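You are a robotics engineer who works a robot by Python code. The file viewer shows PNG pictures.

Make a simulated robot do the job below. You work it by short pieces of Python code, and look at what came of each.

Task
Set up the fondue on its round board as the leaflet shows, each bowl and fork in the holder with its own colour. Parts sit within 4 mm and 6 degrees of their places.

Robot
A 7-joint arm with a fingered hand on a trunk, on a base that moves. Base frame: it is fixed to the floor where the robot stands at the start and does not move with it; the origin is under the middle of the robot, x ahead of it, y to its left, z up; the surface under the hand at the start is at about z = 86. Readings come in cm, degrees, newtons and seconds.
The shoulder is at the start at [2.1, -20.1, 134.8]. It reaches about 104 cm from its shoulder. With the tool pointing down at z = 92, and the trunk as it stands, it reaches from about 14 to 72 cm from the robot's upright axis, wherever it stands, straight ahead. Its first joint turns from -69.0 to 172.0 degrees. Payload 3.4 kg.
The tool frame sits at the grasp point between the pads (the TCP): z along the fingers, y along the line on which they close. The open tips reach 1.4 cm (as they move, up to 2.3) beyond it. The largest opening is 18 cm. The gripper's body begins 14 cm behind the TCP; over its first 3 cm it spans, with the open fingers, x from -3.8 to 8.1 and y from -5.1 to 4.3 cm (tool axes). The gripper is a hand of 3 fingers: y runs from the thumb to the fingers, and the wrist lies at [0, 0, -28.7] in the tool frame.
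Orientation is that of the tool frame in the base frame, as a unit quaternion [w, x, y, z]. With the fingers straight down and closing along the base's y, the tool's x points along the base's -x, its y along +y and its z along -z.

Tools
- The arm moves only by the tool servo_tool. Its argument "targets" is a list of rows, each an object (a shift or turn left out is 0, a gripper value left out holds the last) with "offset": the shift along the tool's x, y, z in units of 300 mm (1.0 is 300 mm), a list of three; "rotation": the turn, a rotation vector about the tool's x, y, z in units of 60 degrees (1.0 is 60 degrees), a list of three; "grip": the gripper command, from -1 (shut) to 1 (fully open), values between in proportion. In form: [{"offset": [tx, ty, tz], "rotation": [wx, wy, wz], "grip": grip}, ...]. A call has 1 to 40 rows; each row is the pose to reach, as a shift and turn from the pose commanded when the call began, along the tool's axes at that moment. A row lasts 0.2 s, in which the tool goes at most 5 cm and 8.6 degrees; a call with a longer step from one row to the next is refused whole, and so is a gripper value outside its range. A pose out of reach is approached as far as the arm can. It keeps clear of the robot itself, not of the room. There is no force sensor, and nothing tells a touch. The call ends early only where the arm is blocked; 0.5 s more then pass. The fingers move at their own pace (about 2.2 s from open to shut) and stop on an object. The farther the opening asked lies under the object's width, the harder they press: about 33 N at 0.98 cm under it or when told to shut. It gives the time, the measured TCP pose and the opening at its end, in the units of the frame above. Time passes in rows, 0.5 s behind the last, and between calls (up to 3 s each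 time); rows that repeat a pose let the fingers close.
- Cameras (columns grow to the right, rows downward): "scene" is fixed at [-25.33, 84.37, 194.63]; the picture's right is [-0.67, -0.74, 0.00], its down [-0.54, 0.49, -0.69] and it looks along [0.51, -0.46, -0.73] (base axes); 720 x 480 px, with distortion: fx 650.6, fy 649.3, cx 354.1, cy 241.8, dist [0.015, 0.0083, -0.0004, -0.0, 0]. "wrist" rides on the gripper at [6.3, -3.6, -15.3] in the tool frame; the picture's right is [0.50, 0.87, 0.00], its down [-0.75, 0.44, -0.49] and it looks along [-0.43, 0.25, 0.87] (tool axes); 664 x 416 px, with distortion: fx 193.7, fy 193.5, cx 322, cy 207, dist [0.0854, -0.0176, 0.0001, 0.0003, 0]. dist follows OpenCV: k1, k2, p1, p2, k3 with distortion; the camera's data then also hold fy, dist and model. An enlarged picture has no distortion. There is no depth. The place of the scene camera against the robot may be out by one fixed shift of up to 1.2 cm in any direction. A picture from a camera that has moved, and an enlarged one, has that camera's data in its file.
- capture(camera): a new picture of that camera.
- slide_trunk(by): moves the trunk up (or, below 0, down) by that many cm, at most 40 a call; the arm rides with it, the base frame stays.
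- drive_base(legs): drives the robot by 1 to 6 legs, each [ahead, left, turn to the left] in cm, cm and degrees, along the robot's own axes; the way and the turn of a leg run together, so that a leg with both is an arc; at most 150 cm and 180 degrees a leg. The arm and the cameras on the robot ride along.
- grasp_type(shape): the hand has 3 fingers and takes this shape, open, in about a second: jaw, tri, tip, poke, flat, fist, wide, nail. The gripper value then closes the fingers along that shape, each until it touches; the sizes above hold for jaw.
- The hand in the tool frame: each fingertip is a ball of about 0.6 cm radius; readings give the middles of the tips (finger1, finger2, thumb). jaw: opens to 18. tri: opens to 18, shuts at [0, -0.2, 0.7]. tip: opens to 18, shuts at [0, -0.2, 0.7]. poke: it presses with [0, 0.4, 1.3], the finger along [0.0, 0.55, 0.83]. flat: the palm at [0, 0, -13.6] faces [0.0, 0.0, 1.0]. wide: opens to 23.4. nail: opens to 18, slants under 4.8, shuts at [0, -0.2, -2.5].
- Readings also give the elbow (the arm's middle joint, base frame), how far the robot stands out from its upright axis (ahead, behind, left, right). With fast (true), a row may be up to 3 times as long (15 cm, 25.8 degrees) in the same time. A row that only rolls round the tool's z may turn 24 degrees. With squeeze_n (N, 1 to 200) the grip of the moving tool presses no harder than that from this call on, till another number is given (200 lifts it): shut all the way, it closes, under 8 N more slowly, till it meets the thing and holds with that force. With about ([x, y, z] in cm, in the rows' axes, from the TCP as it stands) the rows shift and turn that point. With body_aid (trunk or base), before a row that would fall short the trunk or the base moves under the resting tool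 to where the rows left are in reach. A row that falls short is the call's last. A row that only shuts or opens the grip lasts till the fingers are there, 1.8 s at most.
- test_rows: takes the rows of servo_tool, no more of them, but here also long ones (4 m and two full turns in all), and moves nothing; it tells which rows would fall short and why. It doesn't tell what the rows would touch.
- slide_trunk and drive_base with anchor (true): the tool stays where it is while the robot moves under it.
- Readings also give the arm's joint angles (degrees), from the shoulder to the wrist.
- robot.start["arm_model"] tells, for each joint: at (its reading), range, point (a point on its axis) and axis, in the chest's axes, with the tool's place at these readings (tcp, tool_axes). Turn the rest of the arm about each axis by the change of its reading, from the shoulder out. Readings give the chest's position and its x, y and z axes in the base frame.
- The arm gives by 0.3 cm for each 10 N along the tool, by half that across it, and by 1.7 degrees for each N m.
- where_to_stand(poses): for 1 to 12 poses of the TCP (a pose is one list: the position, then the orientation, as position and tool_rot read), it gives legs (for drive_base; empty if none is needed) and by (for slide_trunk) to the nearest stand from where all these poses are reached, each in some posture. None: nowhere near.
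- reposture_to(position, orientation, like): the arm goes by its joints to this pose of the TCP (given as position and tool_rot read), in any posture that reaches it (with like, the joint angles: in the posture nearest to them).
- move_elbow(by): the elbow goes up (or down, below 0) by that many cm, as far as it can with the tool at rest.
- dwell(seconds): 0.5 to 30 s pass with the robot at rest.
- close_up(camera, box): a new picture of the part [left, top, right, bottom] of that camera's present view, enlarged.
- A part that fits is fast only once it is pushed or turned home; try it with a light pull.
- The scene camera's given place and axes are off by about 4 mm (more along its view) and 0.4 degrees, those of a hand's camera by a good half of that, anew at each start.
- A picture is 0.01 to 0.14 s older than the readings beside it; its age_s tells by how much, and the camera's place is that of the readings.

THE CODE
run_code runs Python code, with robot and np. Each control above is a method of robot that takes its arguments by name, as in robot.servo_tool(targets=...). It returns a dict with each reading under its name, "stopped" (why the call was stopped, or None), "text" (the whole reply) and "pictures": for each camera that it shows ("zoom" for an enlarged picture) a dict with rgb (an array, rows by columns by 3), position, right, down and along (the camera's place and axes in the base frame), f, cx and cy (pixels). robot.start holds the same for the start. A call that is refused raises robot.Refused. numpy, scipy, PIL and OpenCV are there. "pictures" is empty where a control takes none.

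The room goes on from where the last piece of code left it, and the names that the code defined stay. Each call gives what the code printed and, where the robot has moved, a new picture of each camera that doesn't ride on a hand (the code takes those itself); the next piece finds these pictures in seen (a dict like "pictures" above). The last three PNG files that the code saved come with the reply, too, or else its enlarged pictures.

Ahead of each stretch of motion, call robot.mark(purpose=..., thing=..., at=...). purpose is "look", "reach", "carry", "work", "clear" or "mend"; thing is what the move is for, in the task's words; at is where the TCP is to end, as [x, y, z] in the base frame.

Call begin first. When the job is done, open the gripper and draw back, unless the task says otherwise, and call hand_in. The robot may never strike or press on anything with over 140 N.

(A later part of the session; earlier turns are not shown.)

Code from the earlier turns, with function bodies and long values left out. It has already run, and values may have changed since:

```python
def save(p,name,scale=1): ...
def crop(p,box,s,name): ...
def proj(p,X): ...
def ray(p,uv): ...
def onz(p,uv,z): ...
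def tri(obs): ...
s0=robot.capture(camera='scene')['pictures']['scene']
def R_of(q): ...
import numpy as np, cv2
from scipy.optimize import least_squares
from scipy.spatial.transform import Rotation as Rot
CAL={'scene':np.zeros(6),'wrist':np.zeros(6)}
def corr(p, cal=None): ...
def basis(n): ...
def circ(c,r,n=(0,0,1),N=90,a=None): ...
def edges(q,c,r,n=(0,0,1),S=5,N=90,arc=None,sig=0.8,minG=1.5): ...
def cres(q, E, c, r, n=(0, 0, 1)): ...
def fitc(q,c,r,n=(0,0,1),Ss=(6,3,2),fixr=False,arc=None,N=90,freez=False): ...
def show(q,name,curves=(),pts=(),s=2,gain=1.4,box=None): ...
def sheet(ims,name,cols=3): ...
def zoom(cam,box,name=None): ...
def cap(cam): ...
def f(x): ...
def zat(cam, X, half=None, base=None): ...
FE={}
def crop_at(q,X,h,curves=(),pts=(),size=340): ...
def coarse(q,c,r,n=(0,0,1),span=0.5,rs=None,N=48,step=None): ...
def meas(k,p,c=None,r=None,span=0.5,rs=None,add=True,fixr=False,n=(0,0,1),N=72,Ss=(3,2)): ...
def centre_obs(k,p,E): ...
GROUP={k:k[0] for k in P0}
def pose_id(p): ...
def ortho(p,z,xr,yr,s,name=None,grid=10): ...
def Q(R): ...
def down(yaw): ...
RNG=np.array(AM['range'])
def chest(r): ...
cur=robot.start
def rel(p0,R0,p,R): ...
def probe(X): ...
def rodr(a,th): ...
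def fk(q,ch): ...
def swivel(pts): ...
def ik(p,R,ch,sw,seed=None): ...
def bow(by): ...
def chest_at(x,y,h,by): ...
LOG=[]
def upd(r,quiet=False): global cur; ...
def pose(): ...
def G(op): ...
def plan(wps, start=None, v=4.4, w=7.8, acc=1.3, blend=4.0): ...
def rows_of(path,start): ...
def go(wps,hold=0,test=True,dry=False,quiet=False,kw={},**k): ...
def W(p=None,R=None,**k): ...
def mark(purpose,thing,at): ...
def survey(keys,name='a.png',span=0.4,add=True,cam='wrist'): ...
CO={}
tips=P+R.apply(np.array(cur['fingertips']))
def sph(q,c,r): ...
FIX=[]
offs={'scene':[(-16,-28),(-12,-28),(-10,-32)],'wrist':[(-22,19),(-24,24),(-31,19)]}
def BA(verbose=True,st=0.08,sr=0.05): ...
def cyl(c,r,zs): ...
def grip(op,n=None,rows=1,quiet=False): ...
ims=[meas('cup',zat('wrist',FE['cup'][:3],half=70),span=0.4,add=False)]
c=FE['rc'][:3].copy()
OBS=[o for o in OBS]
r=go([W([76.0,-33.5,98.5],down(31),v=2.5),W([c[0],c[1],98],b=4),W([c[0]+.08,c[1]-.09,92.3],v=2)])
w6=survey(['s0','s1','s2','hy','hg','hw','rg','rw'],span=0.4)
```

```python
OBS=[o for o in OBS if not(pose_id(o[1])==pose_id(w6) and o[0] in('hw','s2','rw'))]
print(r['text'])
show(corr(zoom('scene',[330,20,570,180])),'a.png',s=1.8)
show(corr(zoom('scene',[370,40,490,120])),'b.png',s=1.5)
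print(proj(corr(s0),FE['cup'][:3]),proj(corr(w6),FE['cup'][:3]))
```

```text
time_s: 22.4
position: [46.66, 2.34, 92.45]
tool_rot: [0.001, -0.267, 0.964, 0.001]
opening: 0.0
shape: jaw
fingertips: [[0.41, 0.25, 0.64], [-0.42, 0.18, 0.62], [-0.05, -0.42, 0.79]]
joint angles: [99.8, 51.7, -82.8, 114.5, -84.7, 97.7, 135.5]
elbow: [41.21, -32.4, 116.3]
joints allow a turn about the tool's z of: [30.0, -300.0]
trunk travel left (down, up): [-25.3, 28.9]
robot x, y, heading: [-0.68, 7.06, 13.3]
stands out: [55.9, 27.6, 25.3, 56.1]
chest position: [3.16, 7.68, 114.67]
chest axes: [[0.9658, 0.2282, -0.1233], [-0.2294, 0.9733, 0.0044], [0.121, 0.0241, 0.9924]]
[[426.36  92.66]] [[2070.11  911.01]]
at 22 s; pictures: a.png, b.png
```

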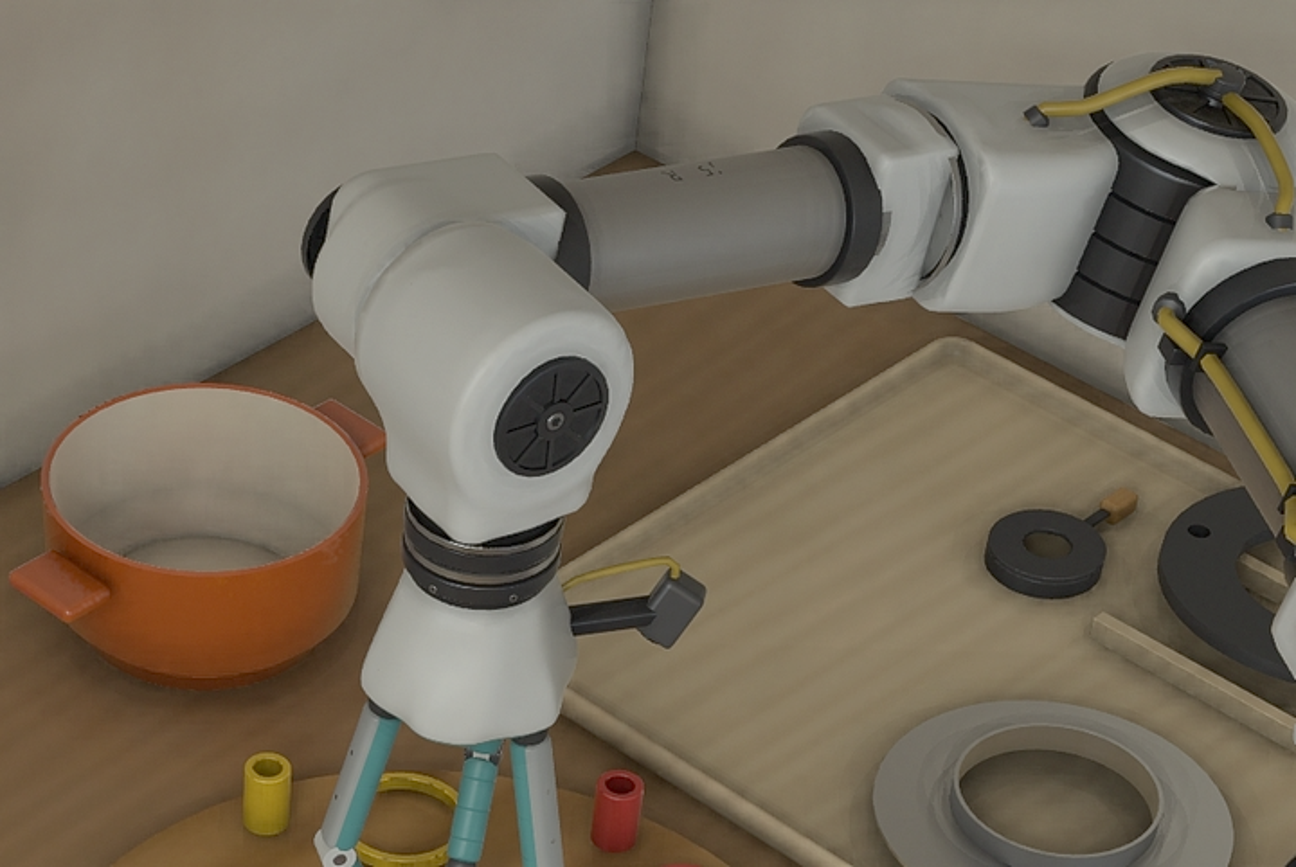

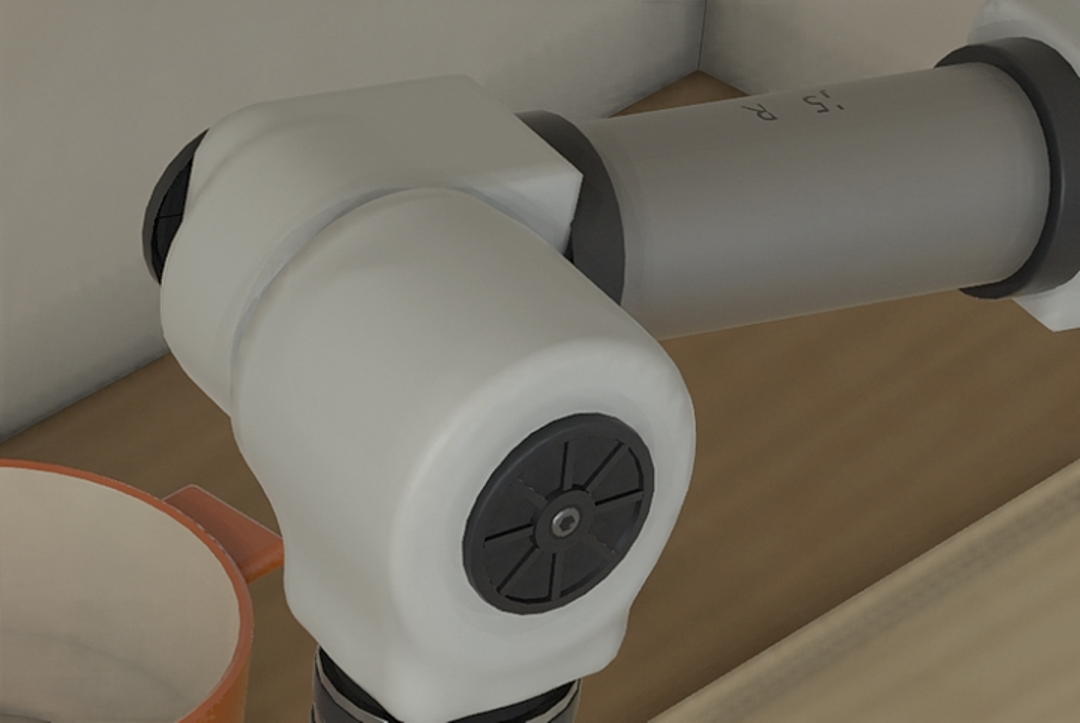

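```python
P,R=pose(); tips=P+R.apply(np.array(cur['fingertips']))
ims=[]
for cam,h in(('scene',80),('wrist',200)):
    q=corr(zat(cam,P)); ims.append(crop_at(q,P+[0,0,-.3],h,[sph(q,t,.6) for t in tips],size=660))
sheet(ims,'a.png',2)
w6=survey(['rc','ry','rb','hb'],name='b.png',span=0.3)
BA(['rc','s0','s1','s2','cup','can'])
```

```text
rc wrist [46.4   2.58 88.25] 2.981 (0.48, 0.51)
    was [46.61  2.46 88.25  2.96]
ry wrist [57.04 -6.19 88.25] 2.657 (0.49, 0.53)
    was [57.24 -6.18 88.25  2.65]
rb wrist [35.75 11.22 88.25] 2.68 (0.4, 0.92)
    was [35.84 11.26 88.25  2.7 ]
hb wrist [31.3   6.92 90.75] 0.692 (0.36, 0.76)
    was [31.36  6.95 90.75  0.68]
scene [-0.26 -0.09 -0.16] [0.01 1.2  1.08] wrist [-0.04 -0.27 -0.06] [ 0.35 -0.32  0.21] sd [0.07 0.07 0.09] [0.05 0.05 0.09] cost 11.6 79
pose dev rms [0.01 0.01 0.02] [0.03 0.03 0.04] fix res [ 0.4 -0.2 -0.1 -0.1 -0.3  0.3  0.1  0.   0.6 -0.6 -0.   0.1]
can [ 85.86 -41.19  89.28   2.21] sd [0.09 0.08 0.1 ] res [0.2, 0.4, 0.2]
cup [ 76.99 -34.5   88.18   2.92] sd [0.07 0.06 0.1 ] res [0.8, 0.2, 0.3, 0.2, 0.2]
rc [46.46  2.59 88.22  2.97] sd [0.09 0.09 0.1 ] res [2.8, 0.9]
s0 [53.26  2.66 90.11  0.62] sd [0.08 0.08 0.1 ] res [0.2, 0.1]
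s1 [43.16 -3.39 90.11  0.62] sd [0.08 0.08 0.1 ] res [0.1, 0.1]
s2 [42.96  8.41 90.11  0.63] sd [0.1 0.1 0.1] res [0.2, 0.4]
at 22 s; pictures: a.png, b.png
```

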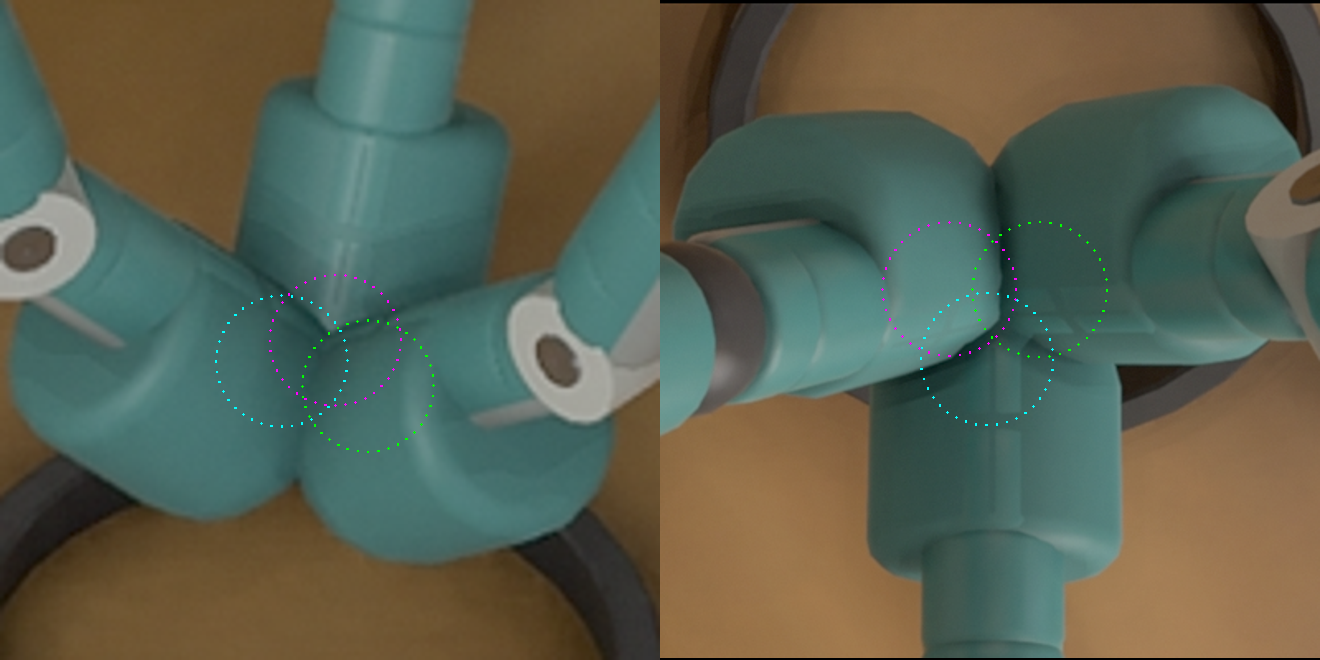

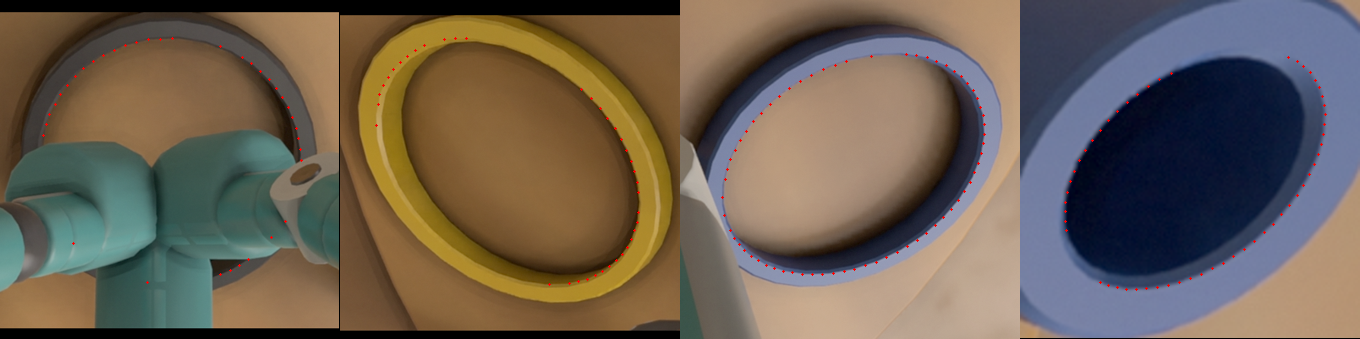

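```python
OBS=[o for o in OBS if not(pose_id(o[1])==pose_id(w6) and o[0] in('rc','ry'))]
mark('mend','burner cup',[77,-34.5,88.2])
r=go([W([48,0,100],down(31),g=9),W([72,-30,100])])
w7=cap('wrist'); save(w7,'a.png',2)
show(corr(zoom('scene',[370,40,490,120])),'b.png',s=1.5)
```

```text
t 25.7 stop None P [ 72.12 -30.13  99.83] z [-0.005, 0.003, -1.0] yaw 31.21 open 9.01 
  q [105.9, 58.5, -79.5, 51.6, -98.0, 107.3, 64.4] elbow [38.2, -36.21, 118.98] base [-0.68, 7.06, 13.3] out [68.7, 27.7, 25.2, 64.1] chest [3.16, 7.66, 114.92] trunk [-25.3, 28.9]
at 26 s; pictures: scene, a.png, b.png
```

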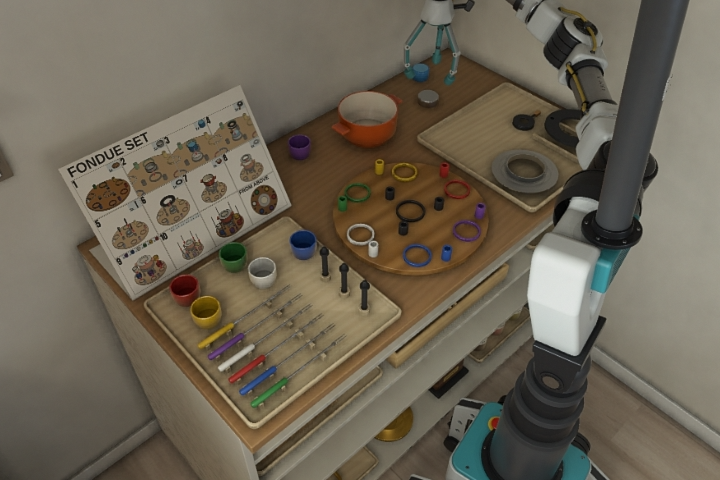

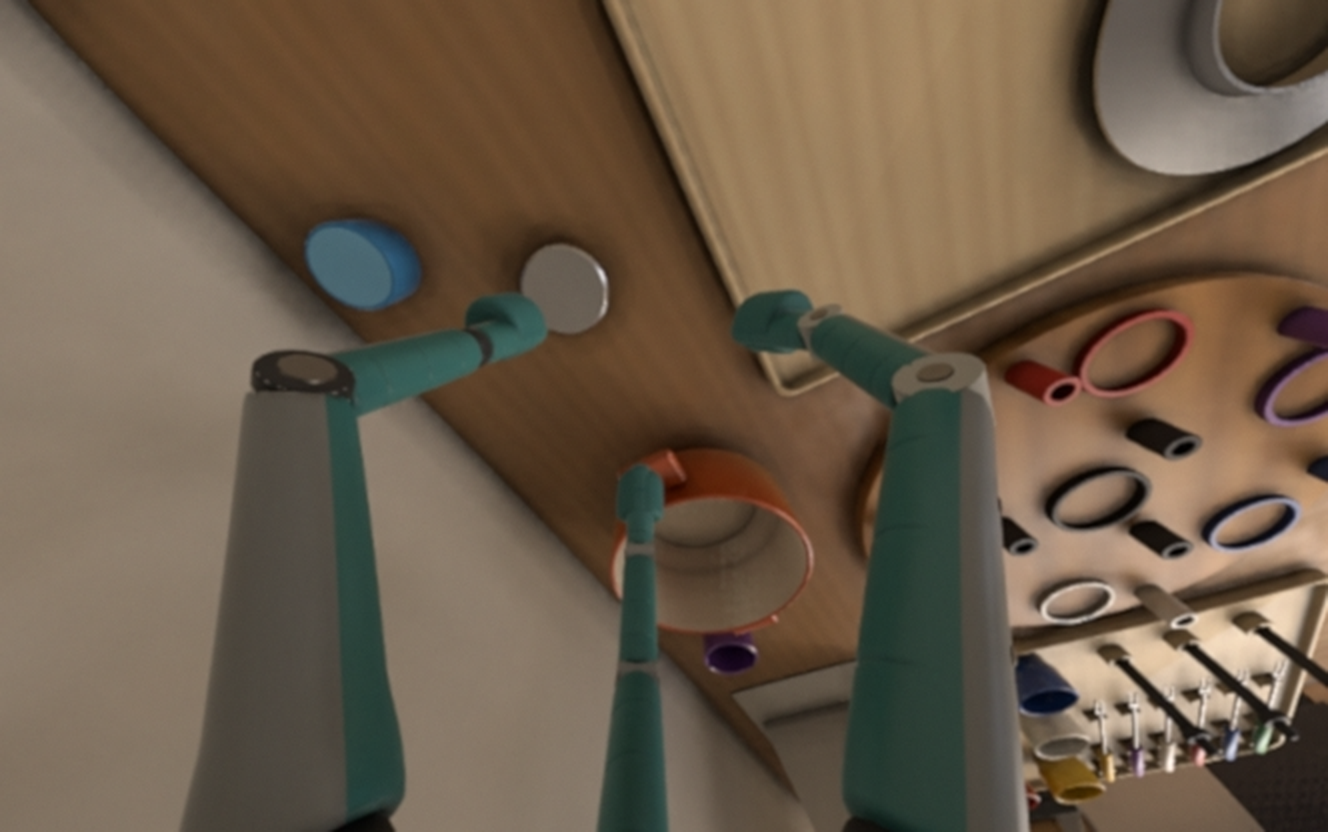

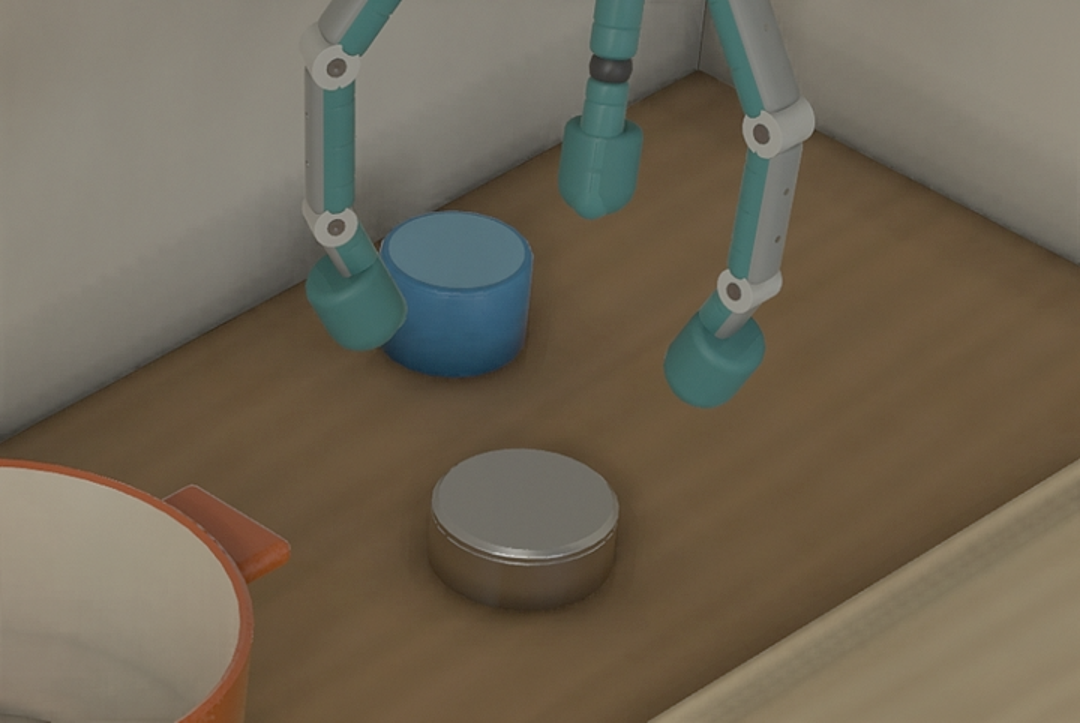

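```python
w7=survey(['can','rc','s1','s2','hr','rr','rw'],name='b.png',span=0.3)
c=onz(corr(w7),(283,144),88.18)[0]; print(c)
ims=[meas('cupI',zat('wrist',c),c,2.7,rs=np.arange(2.5,2.85,.04),span=0.5,add=False),meas('cupI',zat('scene',c),c,2.7,rs=np.arange(2.5,2.85,.04),span=0.5,add=False)]
sheet(ims,'a.png',2)
# tray's corner: rim and floor
pa=zat('scene',[67,-18.5,87]); pb=zat('wrist',[67,-18.5,87])
sheet([crop_at(corr(p),[67,-18.5,87],120,size=660) for p in(pa,pb)],'c.png',2)
print([proj(corr(p),[67,-18.5,87]) for p in(pa,pb)])
```

```text
can wrist [ 85.86 -41.22  89.28] 2.201 (0.09, 1.0)
    was [ 85.86 -41.19  89.28   2.21]
rc wrist [46.35  2.68 88.22] 3.011 (0.28, 0.94)
    was [46.46  2.59 88.22  2.97]
s1 wrist [43.13 -3.42 90.11] 0.605 (0.45, 0.79)
    was [43.16 -3.39 90.11  0.62]
s2 wrist [42.92  8.42 90.11] 0.656 (0.33, 0.96)
    was [42.96  8.41 90.11  0.63]
hr wrist [ 50.24 -12.81  90.71] 0.631 (0.27, 1.0)
    was [ 50.28 -12.79  90.71   0.63]
rr wrist [ 44.27 -11.11  88.21] 2.636 (0.29, 0.92)
    was [ 44.3  -11.09  88.21   2.65]
rw wrist [48.61 16.17 88.21] 2.678 (0.32, 0.92)
    was [48.62 16.19 88.21  2.66]
[ 75.43 -34.19  88.18]
cupI wrist [ 75.67 -34.07  88.18] 2.815 (0.45, 0.58)
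cupI scene [ 75.57 -33.78  88.18] 2.9 (0.39, 0.79)
[array([[359.98, 241.03]]), array([[338.09, 207.27]])]
at 26 s; pictures: b.png, a.png, c.png
```

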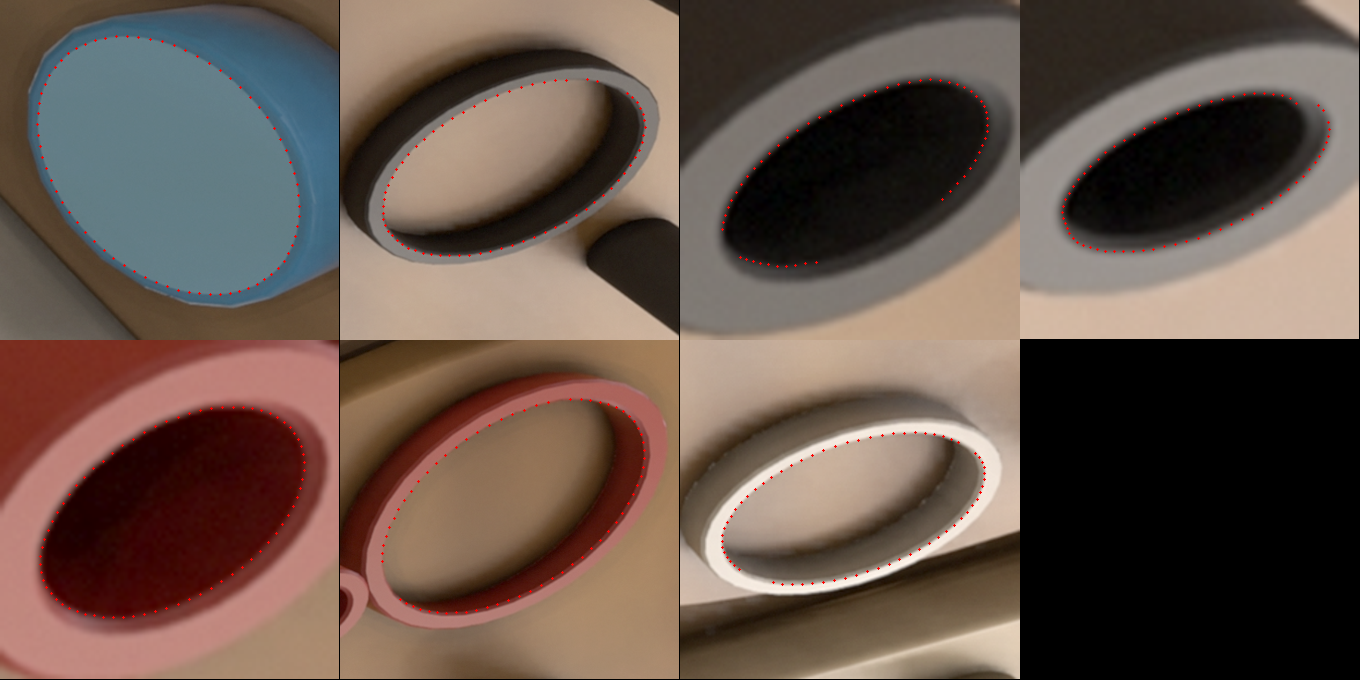

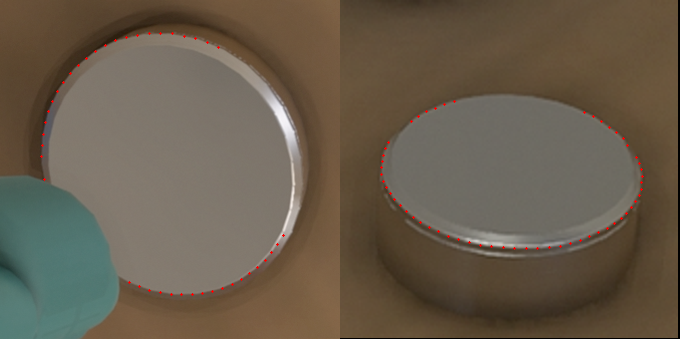

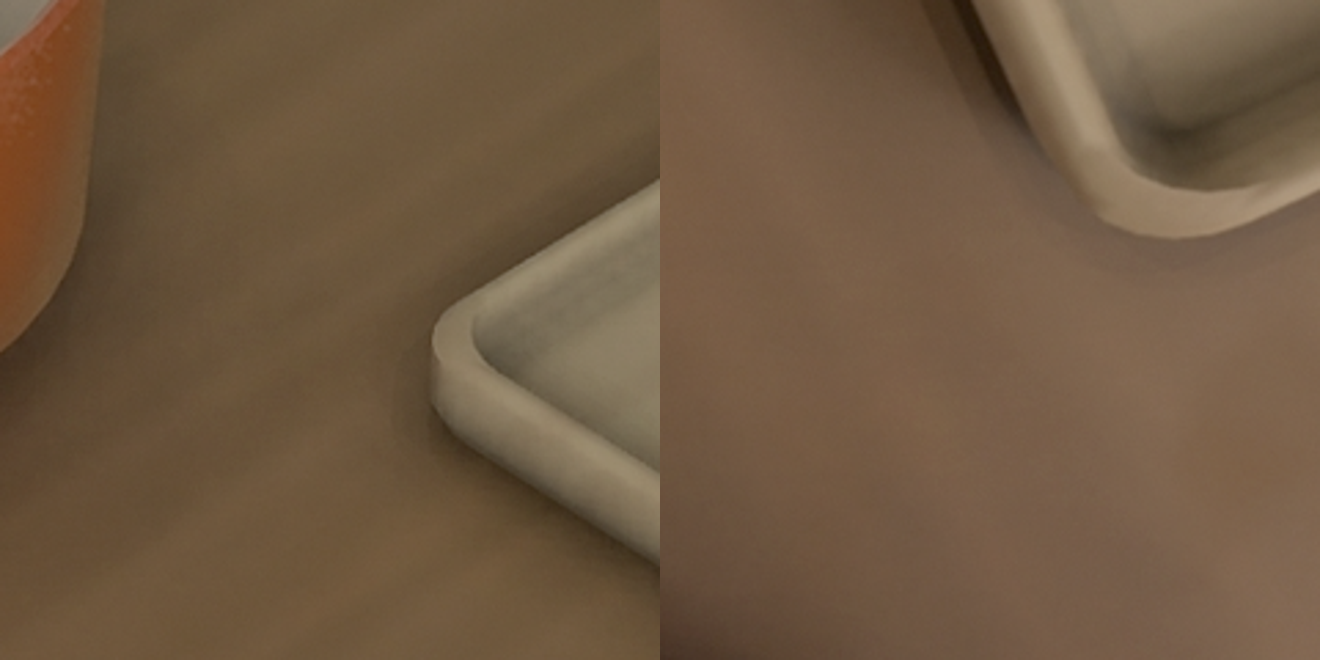

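```python
print(tri([(corr(pa),(405.5,246.5)),(corr(pb),(399.9,163.6))]))
mark('mend','burner cup',[75.68,-34.0,87.95])
r=go([W([75.68,-34.0,94.5],down(75),g=8.2),W([75.68,-34.0,91.2],v=1.8)])
c=np.array([75.68,-34.0,88.18])
ims=[meas('cupI',zat('wrist',c,half=60),c,2.7,rs=np.arange(2.55,2.72,.03),span=0.4,add=False,Ss=(2,1.5)),meas('cupI',zat('wrist',c,half=60),c,2.9,rs=np.arange(2.8,2.95,.03),span=0.4,add=False,Ss=(2,1.5))]
sheet(ims,'a.png',2)
```

```text
(array([ 65.09, -19.27,  87.43]), [np.float64(0.05802145570807328), np.float64(0.058021455708061845)])
t 28.5 stop None P [ 75.7  -33.95  91.36] z [0.005, -0.006, -1.0] yaw 74.63 open 8.21 
  q [98.8, 55.7, -80.5, 39.6, -98.5, 97.5, 11.9] elbow [39.64, -34.62, 116.17] base [-0.68, 7.06, 13.3] out [72.9, 27.7, 25.2, 68.6] chest [3.19, 7.64, 114.92] trunk [-25.3, 28.9]
cupI wrist [ 75.66 -34.07  88.18] 2.684 (0.36, 0.9)
cupI wrist [ 75.7  -34.23  88.18] 2.839 (0.51, 0.61)
at 28 s; pictures: scene, a.png
```

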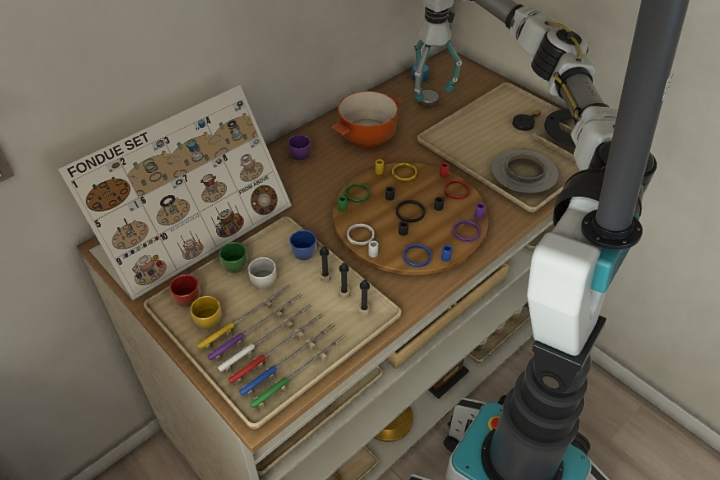

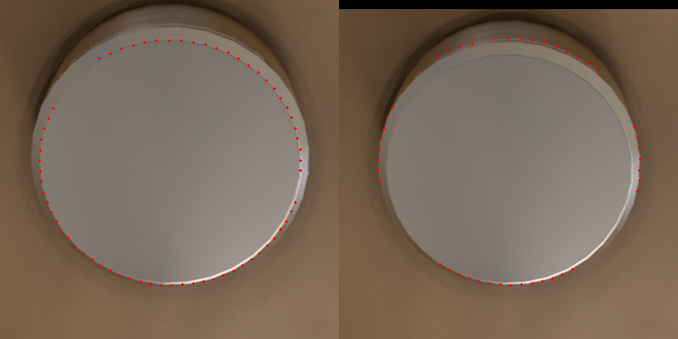

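```python
r=go([W([75.66,-34.07,87.9],down(75),v=1.2)])
r=grip(5.3,6)
def both(X,name='a.png',hs=110,hw=200,curves=lambda q:[],half=None):
    ims=[]
    for cam,h in(('scene',hs),('wrist',hw)):
        q=corr(zat(cam,X,half=half if cam=='wrist' else None)); ims.append(crop_at(q,X,h,curves(q),size=660))
    sheet(ims,name,2)
both(pose()[0],half=80)
```

```text
t 29.7 stop None P [ 75.76 -33.98  87.83] z [-0.006, 0.001, -1.0] yaw 75.21 open 8.21 
  q [95.3, 55.6, -80.2, 38.8, -97.4, 94.7, 10.9] elbow [39.44, -34.38, 114.64] base [-0.68, 7.06, 13.3] out [73.0, 27.7, 25.2, 68.9] chest [3.19, 7.64, 114.92] trunk [-25.3, 28.9]
t 32.0 stop None P [ 75.74 -34.04  87.94] z [-0.006, 0.001, -1.0] yaw 75.14 open 5.43 
  q [95.2, 55.7, -80.2, 39.2, -97.4, 94.7, 11.1] elbow [39.45, -34.3, 114.5] base [-0.68, 7.06, 13.3] out [72.5, 27.7, 25.2, 68.8] chest [3.19, 7.64, 114.92] trunk [-25.3, 28.9]
  tips [[2.86, 1.7, 0.7], [-2.8, 1.73, 0.69], [0.04, -3.2, 0.68]]
at 32 s; pictures: scene, a.png
```

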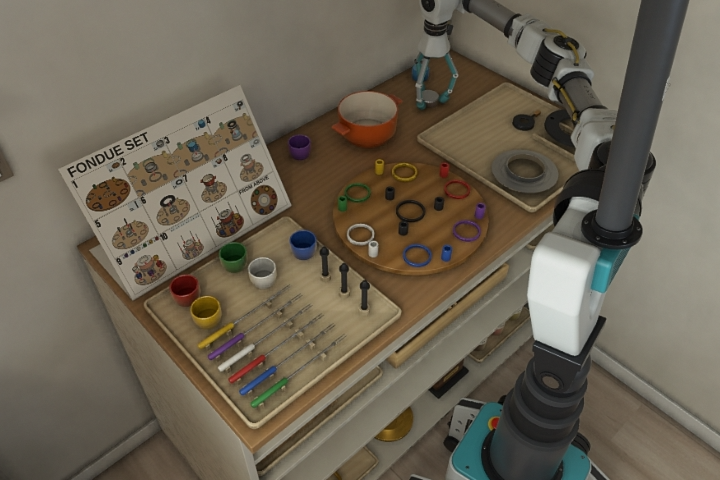

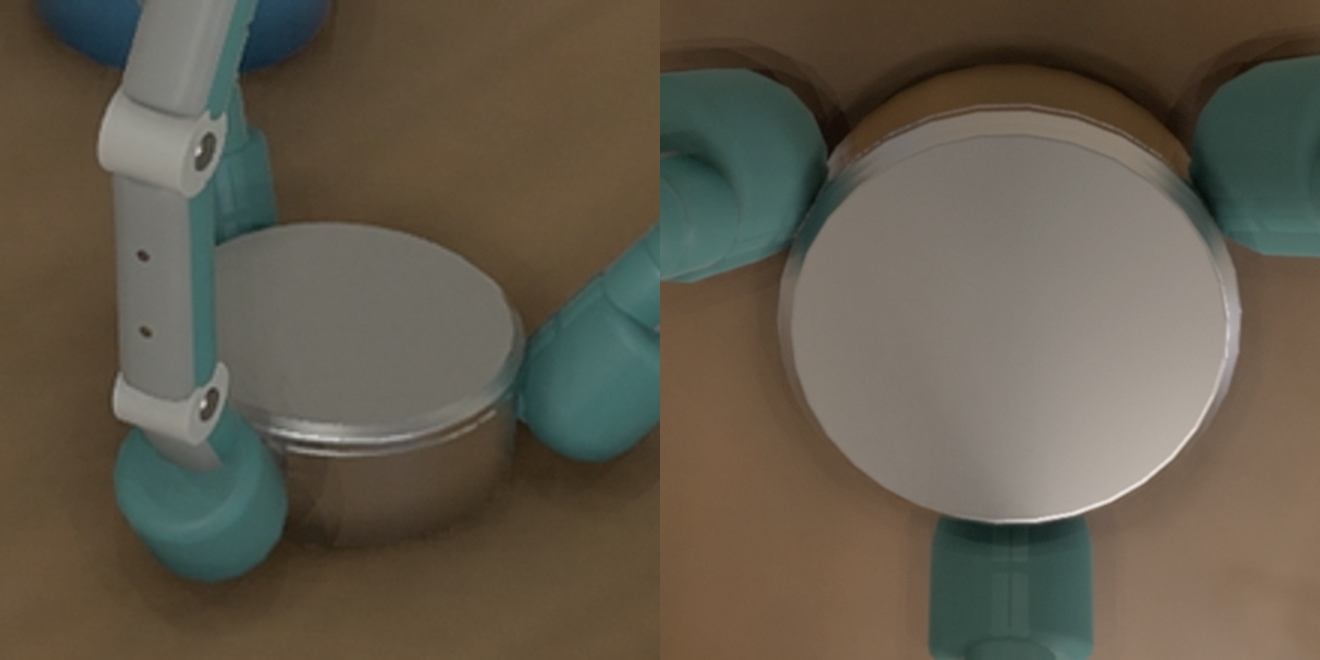

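```python
P,R=pose()
r=go([W(P+[0,0,2.0],v=0.7)]); print(cur['fingertips'])
both(pose()[0],half=80)
P,R=pose(); c=P+[0,0,0.25]
im=meas('cupI',zat('wrist',c,half=70),c,2.68,span=0.5,add=False,Ss=(2,1.5))
```

```text
t 33.3 stop None P [ 75.76 -34.05  89.82] z [-0.004, 0.002, -1.0] yaw 75.21 open 5.43 
  q [97.3, 55.5, -80.2, 38.9, -98.0, 96.6, 10.9] elbow [39.82, -34.34, 115.31] base [-0.68, 7.06, 13.3] out [72.5, 27.7, 25.2, 68.8] chest [3.2, 7.63, 114.92] trunk [-25.3, 28.9]
[[2.86, 1.7, 0.7], [-2.8, 1.73, 0.69], [0.04, -3.2, 0.68]]
cupI wrist [ 75.56 -33.89  90.07] 2.712 (0.37, 0.81)
at 33 s; pictures: scene, a.png
```

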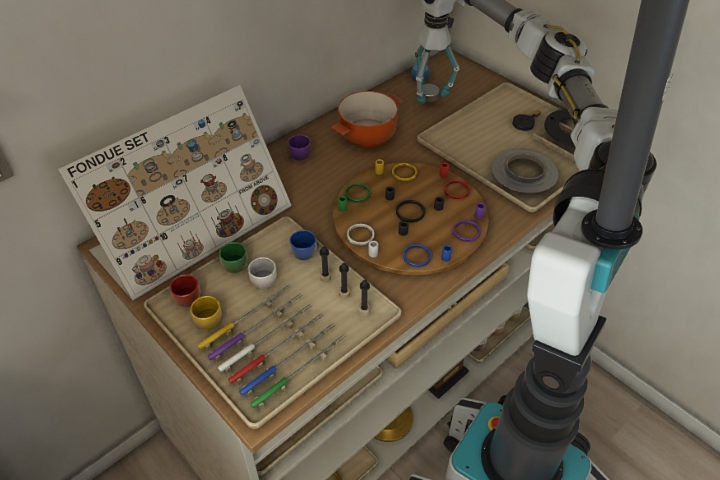

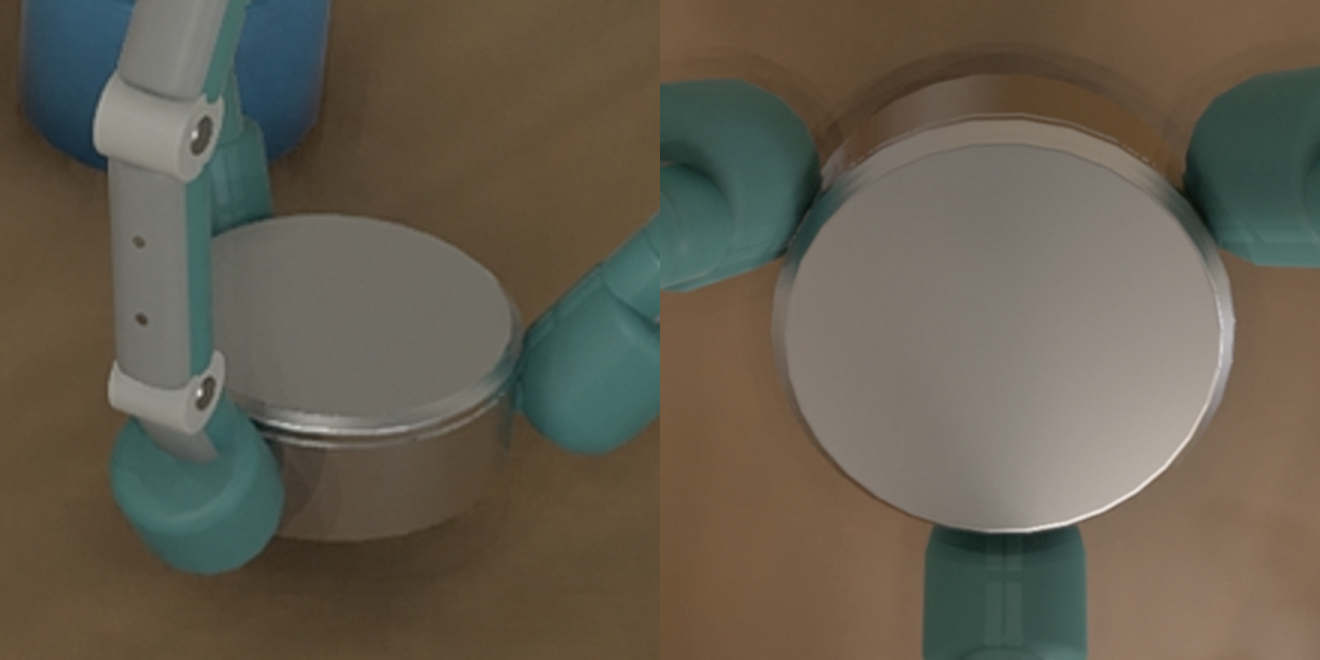

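```python
def tilt(phi,tau): a=np.radians(phi); return Rot.from_rotvec(np.radians(tau)*np.array([np.sin(a),-np.cos(a),0]))
Rh=tilt(-15,76)*down(75); print(Rh.as_matrix())
q,e=ik(np.array([80.5,-33,89.6]),Rh,chest(cur),90,seed=cur['joint angles']); print(q,e,fk(q,chest(cur))[2][[3,5]])
mark('mend','burner cup',[80.5,-33,89.6])
r=go([W([78,-33.5,94],tilt(-15,35)*down(75),b=2),W([80.5,-33,92.3],Rh)],v=3,w=6); print(cur['fingertips'])
both(pose()[0],hs=200,half=110)
```

```text
[[-0.26 -0.23  0.94]
 [-0.97  0.06 -0.25]
 [-0.   -0.97 -0.24]]
[  15.37   23.4    30.74  102.75 -164.     45.41    1.91] 0.7026226416528741 [[ 20.87 -25.28  80.87]
 [ 53.37 -26.63  96.57]]
16 rows; TEST: would fall short: row 15, 16 (row 15: joint 5 at its end (1 is at the shoulder); short by 0.3 cm and 5.0 degrees; another posture of the arm reaches the last pose; with body_aid the robot looks for a place from which the rows are in reach)
fingertips at the last pose, as now bent (base frame): [[80.0, -35.7, 90.6], [81.4, -30.3, 90.5], [81.8, -33.3, 95.3]]
[[2.86, 1.7, 0.7], [-2.8, 1.73, 0.69], [0.04, -3.2, 0.68]]
at 33 s; pictures: scene, a.png
```

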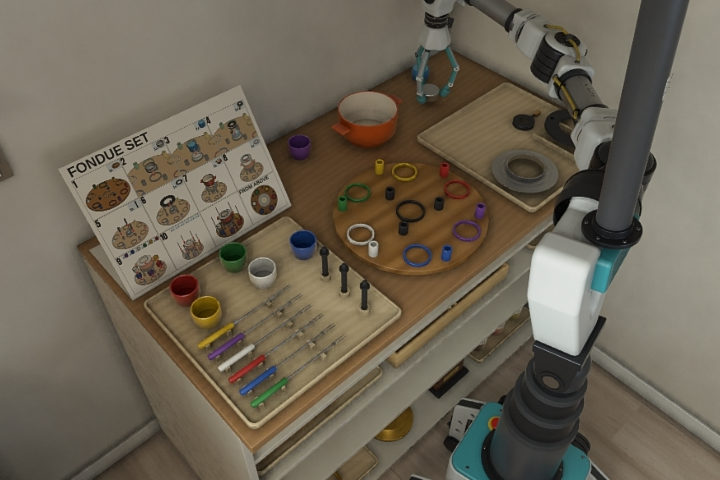

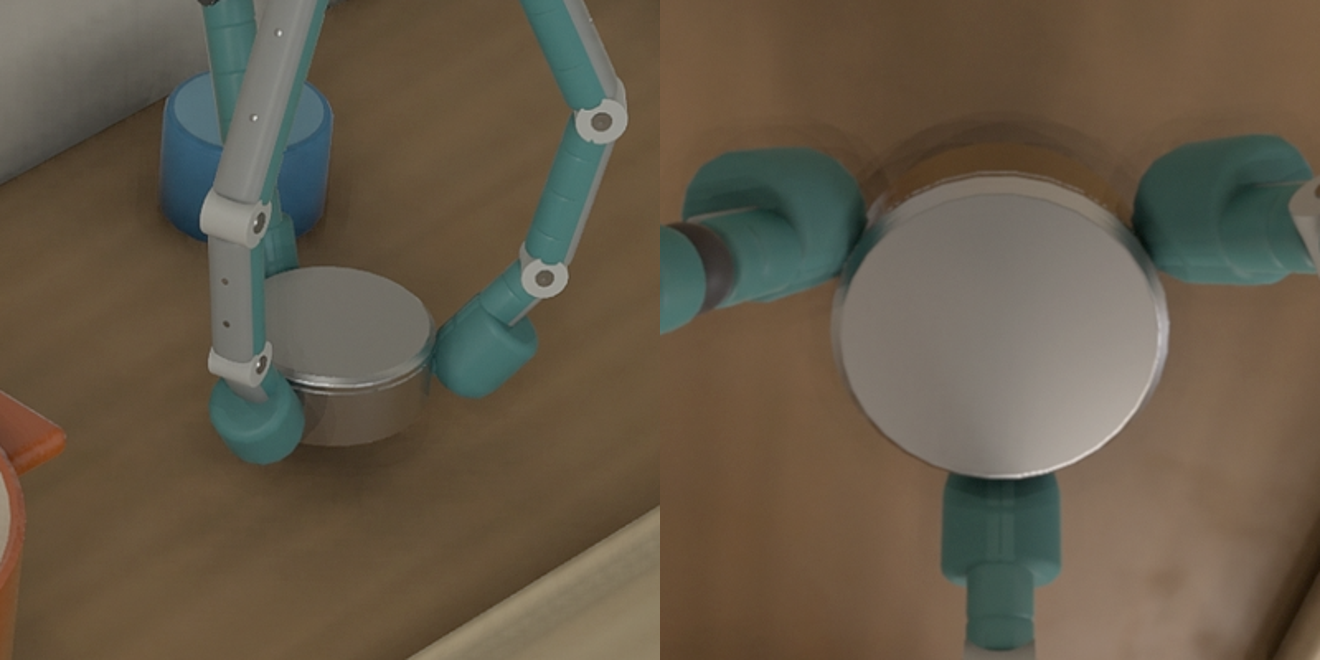

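```python
def ik(p,R,ch,sw,seed=None,wsw=0.3):
    Rm=R.as_matrix()
    def f(q):
        a,b,pts,_=fk(q,ch)
        return np.r_[a-p,30*Rot.from_matrix(Rm.T@b).as_rotvec(),wsw*((swivel(pts)-sw+180)%360-180)]
    best=[]
    for s in ([seed] if seed is not None else [[80,55,-70,70,a,b,c] for a,b in((-90,60),(90,-60),(-90,-60),(90,60)) for c in(-100,0,100)]):
        o=least_squares(f,np.clip(s,RNG[:,0]+.1,RNG[:,1]-.1),bounds=(RNG[:,0],RNG[:,1]),max_nfev=60)
        if seed is not None: return o.x,np.linalg.norm(o.fun[:6])
        if o.cost<1e-3 and not any(np.abs(o.x-b).max()<3 for b in best): best.append(o.x)
    return best
ch=chest(cur); print(swivel(fk(np.array(cur['joint angles']),ch)[2]),fk(np.array(cur['joint angles']),ch)[2][1])
for phi in(-15,0,15):
  for sw in(90,120,145):
    for q in ik(np.array([80.5,-32,90]),tilt(phi,76)*down(phi+90),ch,sw): print(phi,sw,q.round(0),fk(q,ch)[2][3])
```

```text
82.92400762744303 [  9.34 -10.78 114.76]
-15 90 [ 35.  76. -55. 103. -18. -53. -73.] [ 24.75 -44.87 105.18]
0 90 [  7.  78. -24.  98. -30. -27. -68.] [ 20.72 -46.43 105.2 ]
15 120 [-31.  98.  11. 102. 137.  18. 139.] [ 24.04 -46.39 117.47]
15 145 [-34. 116.  -5. 103. 127.  38. 165.] [ 30.2  -41.55 125.21]
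at 33 s; pictures: none, as the robot has not moved
```

```python
def jpath(qa,qb,ch,n=21,pr=True):
    P=[fk(qa+(qb-qa)*s,ch) for s in np.linspace(0,1,n)]
    T=np.array([a[0] for a in P]); E=np.array([a[2][3] for a in P]); Wr=np.array([a[2][5] for a in P])
    if pr: print('  tcp',T.min(0),T.max(0),'elbow',E.min(0),E.max(0),'wrist min',Wr.min(0))
    return T,E,Wr
qn=np.array(cur['joint angles'])
qa,_=ik(np.array([75.7,-34,96]),down(75),ch,83,seed=qn); print(qa)
for X,phi in(([82,-31.5,95],-15),([82,-31.5,95],-25),([81,-32,95],-30)):
  for sw in(90,105,120):
    q,e=ik(np.array(X),tilt(phi,76)*down(phi+90),ch,sw,seed=[60,70,-70,100,-30,-55,-60]); print(X,phi,sw,q.round(0),round(e,2)); jpath(qa,q,ch)
```

```text
[104.96  53.41 -84.81  33.63 -97.17 100.5    8.09]
[82, -31.5, 95] -15 90 [ 51.  78. -67. 105. -11. -54. -77.] 0.0
  tcp [ 75.7  -34.    92.79] [ 90.74 -13.39 102.21] elbow [ 25.99 -44.94 107.52] [ 40.54 -33.2  118.64] wrist min [ 55.09 -33.99 101.96]
[82, -31.5, 95] -15 105 [ 110.   78. -134.  105.  -11.  -54.  -62.] 0.0
  tcp [ 75.7 -34.   95. ] [ 91.21 -14.8  104.17] elbow [ 28.07 -44.55 114.89] [ 40.54 -33.2  118.64] wrist min [ 55.09 -33.99 101.96]
[82, -31.5, 95] -15 120 [ 118.   73. -147.  103.  -13.  -56.  -54.] 1.35
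  tcp [ 75.7  -34.    94.19] [ 91.91 -14.25 102.93] elbow [ 30.15 -43.25 116.79] [ 40.54 -33.2  118.7 ] wrist min [ 55.72 -33.99 100.51]
[82, -31.5, 95] -25 90 [ 66.  73. -82. 105.  -6. -69. -75.] 0.0
  tcp [ 75.7  -34.    94.47] [ 93.29 -11.08 106.33] elbow [ 29.6  -42.93 107.9 ] [ 40.54 -33.2  118.64] wrist min [ 56.75 -33.99 101.96]
[82, -31.5, 95] -25 105 [ 106.   72. -130.  106.   -3.  -69.  -62.] 0.0
  tcp [ 75.7 -34.   95. ] [ 93.27 -10.98 107.31] elbow [ 31.56 -42.36 114.88] [ 40.54 -33.2  118.64] wrist min [ 56.75 -33.99 101.96]
[82, -31.5, 95] -25 120 [ 118.   67. -147.  105.   -1.  -69.  -54.] 0.87
  tcp [ 75.7  -34.    94.55] [ 93.6   -9.42 106.37] elbow [ 33.58 -40.65 118.17] [ 40.54 -33.2  118.83] wrist min [ 57.28 -33.99 101.16]
[81, -32, 95] -30 90 [ 69.  72. -86. 106.  -5. -76. -74.] 0.0
  tcp [ 75.7  -34.    94.74] [ 94.03 -10.39 107.84] elbow [ 30.59 -42.28 107.9 ] [ 40.54 -33.2  118.64] wrist min [ 56.87 -33.99 101.96]
[81, -32, 95] -30 105 [ 105.   70. -129.  107.    1.  -75.  -61.] 0.0
  tcp [ 75.7 -34.   95. ] [ 93.89  -9.94 108.65] elbow [ 32.54 -41.65 114.9 ] [ 40.54 -33.2  118.64] wrist min [ 56.87 -33.99 101.96]
[81, -32, 95] -30 120 [ 117.   65. -147.  106.    4.  -75.  -53.] 0.76
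  tcp [ 75.7  -34.    94.63] [ 94.1   -7.96 107.85] elbow [ 34.54 -39.79 118.59] [ 40.54 -33.2  118.92] wrist min [ 57.39 -33.99 101.3 ]
at 33 s; pictures: none, as the robot has not moved
```

```python
for L in LOG:
    pts=fk(np.array(L['joint angles']),chest(L))[2]; print(L['time_s'],round(swivel(pts)),end='; ')
print()
def simpath(path,q,ch,sw=None,lam=0.0):
    out=[]
    for p,R,g in path:
        for it in range(6):
            a,b,pts,ax=fk(q,ch); e=np.r_[p-a,30*Rot.from_matrix(R.as_matrix()@b.T).as_rotvec()]
            J=np.vstack([np.cross(ax,a-pts).T,30*ax.T]); dq=J.T@np.linalg.solve(J@J.T+0.5*np.eye(6),e)
            q=np.clip(q+np.degrees(dq),RNG[:,0],RNG[:,1])
        pts=fk(q,ch)[2]; out.append((q.copy(),pts[3],swivel(pts),np.linalg.norm(e)))
    return out
for phi in(-5,5,10,15,20,30):
    wp=[W([78,-33,94],tilt(phi,35)*down(75),b=2),W([82,-30,93.5],tilt(phi,76)*down(phi+90)),W([82,-30,89.6])]
    print('phi',phi); go(wp,dry=True,v=3,w=6)
    s=simpath(plan(wp,v=3,w=6),qn,ch); print('   sim',s[-1][0].round(0),s[-1][1],round(s[-1][2]),round(s[-1][3],2))
```

```text
1.9 128; 7.0 69; 10.9 75; 14.0 84; 15.3 85; 17.1 85; 22.4 86; 25.7 78; 28.5 83; 29.7 84; 32.0 84; 33.3 83; 
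phi -5
17 rows; TEST: every row is in reach
fingertips at the last pose, as now bent (base frame): [[82.0, -32.7, 87.9], [82.4, -27.2, 87.9], [83.3, -30.1, 92.6]]
   sim [  68.   81.  -74.  105. -164.   41.   92.] [ 26.03 -45.41 111.09] 102 9.97
phi 5
18 rows; TEST: every row is in reach
fingertips at the last pose, as now bent (base frame): [[82.5, -32.7, 87.9], [81.9, -27.1, 87.9], [83.3, -29.8, 92.6]]
   sim [  55.   84.  -61.  100. -164.   24.   89.] [ 24.02 -46.33 111.28] 103 9.03
phi 10
18 rows; TEST: every row is in reach
fingertips at the last pose, as now bent (base frame): [[82.7, -32.6, 87.9], [81.7, -27.1, 87.9], [83.3, -29.7, 92.6]]
   sim [  41.   84.  -47.   96. -164.   14.   83.] [ 23.31 -46.56 110.78] 103 6.8
phi 15
18 rows; TEST: every row is in reach
fingertips at the last pose, as now bent (base frame): [[82.9, -32.6, 87.9], [81.5, -27.2, 87.9], [83.3, -29.6, 92.6]]
   sim [  56.   84.  -68.   84. -123.   -5.   30.] [ 23.8  -46.42 111.29] 106 0.0
phi 20
19 rows; TEST: every row is in reach
fingertips at the last pose, as now bent (base frame): [[83.2, -32.5, 88.0], [81.2, -27.2, 87.9], [83.3, -29.4, 92.6]]
   sim [  6.  69. -13.  86. -17.   6. -96.] [ 20.27 -44.82 100.14] 77 0.0
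phi 30
20 rows; TEST: every row is in reach
fingertips at the last pose, as now bent (base frame): [[83.6, -32.2, 88.0], [80.8, -27.4, 87.9], [83.2, -29.2, 92.6]]
   sim [  36.   82.  -56.   86.   38.   18. -138.] [ 23.35 -46.24 108.61] 99 0.0
at 33 s; pictures: scene
```

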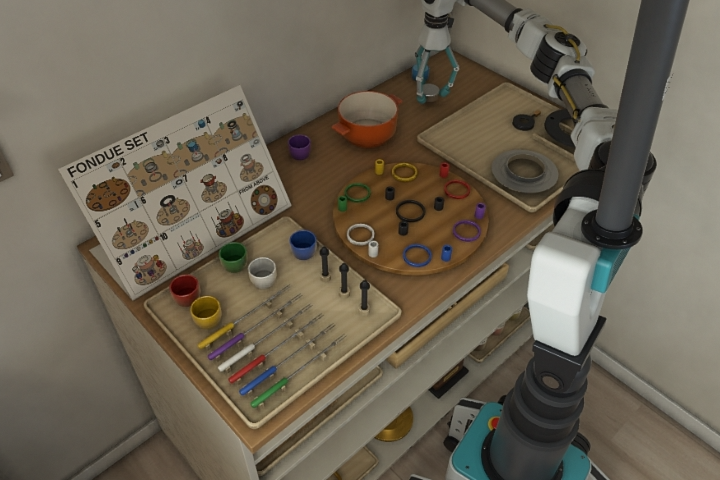

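```python
phi=22
mark('mend','burner cup',[81,-29.5,89.75])
r=go([W([77,-33,93.5],tilt(phi,15)*down(80),b=2),W([81,-29.5,93.5],tilt(phi,60)*down(phi+82))],v=3,w=6); print(cur['fingertips'])
```

```text
t 36.8 stop None P [ 80.83 -29.53  93.42] z [0.805, 0.324, -0.497] yaw 107.91 open 5.43 
  q [72.3, 86.7, -78.3, 83.9, -59.7, 19.9, -27.0] elbow [23.12, -46.81, 113.18] base [-0.68, 7.06, 13.3] out [74.2, 27.8, 25.2, 69.5] chest [3.2, 7.58, 114.84] trunk [-25.3, 28.9]
[[2.84, 1.74, 0.67], [-2.8, 1.73, 0.69], [0.04, -3.2, 0.68]]
at 37 s; pictures: scene
```

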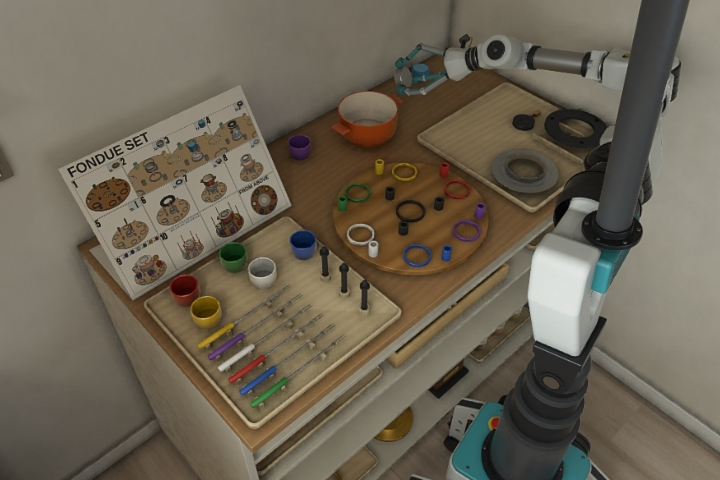

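```python
phi=27; Rh=tilt(phi,76)*down(phi+90)
wp=[W([81.3,-29.5,91.6],Rh)]
s=simpath(plan(wp,v=2,w=4),np.array(cur['joint angles']),chest(cur)); print(s[-1])
r=go(wp,v=2,w=4); print(cur['fingertips'])
show(corr(zoom('scene',[380,40,560,160])),'b.png',s=1.8)
both(pose()[0],hs=130,half=110)
```

```text
(array([   9.28,   80.38,  -23.72,   92.38,   31.75,    9.35, -135.09]), array([ 21.18, -46.79, 107.04]), np.float64(92.0064611837405), np.float64(4.884995147350511e-08))
t 39.7 stop None P [ 81.39 -29.41  91.71] z [0.863, 0.442, -0.245] yaw 117.07 open 5.43 
  q [5.7, 72.2, -10.8, 84.1, -21.5, 15.6, -89.4] elbow [20.25, -45.64, 101.76] base [-0.68, 7.06, 13.3] out [74.0, 27.8, 25.2, 67.2] chest [3.15, 7.37, 114.45] trunk [-25.3, 28.9]
[[2.84, 1.74, 0.67], [-2.8, 1.73, 0.69], [0.04, -3.2, 0.68]]
at 40 s; pictures: scene, b.png, a.png
```

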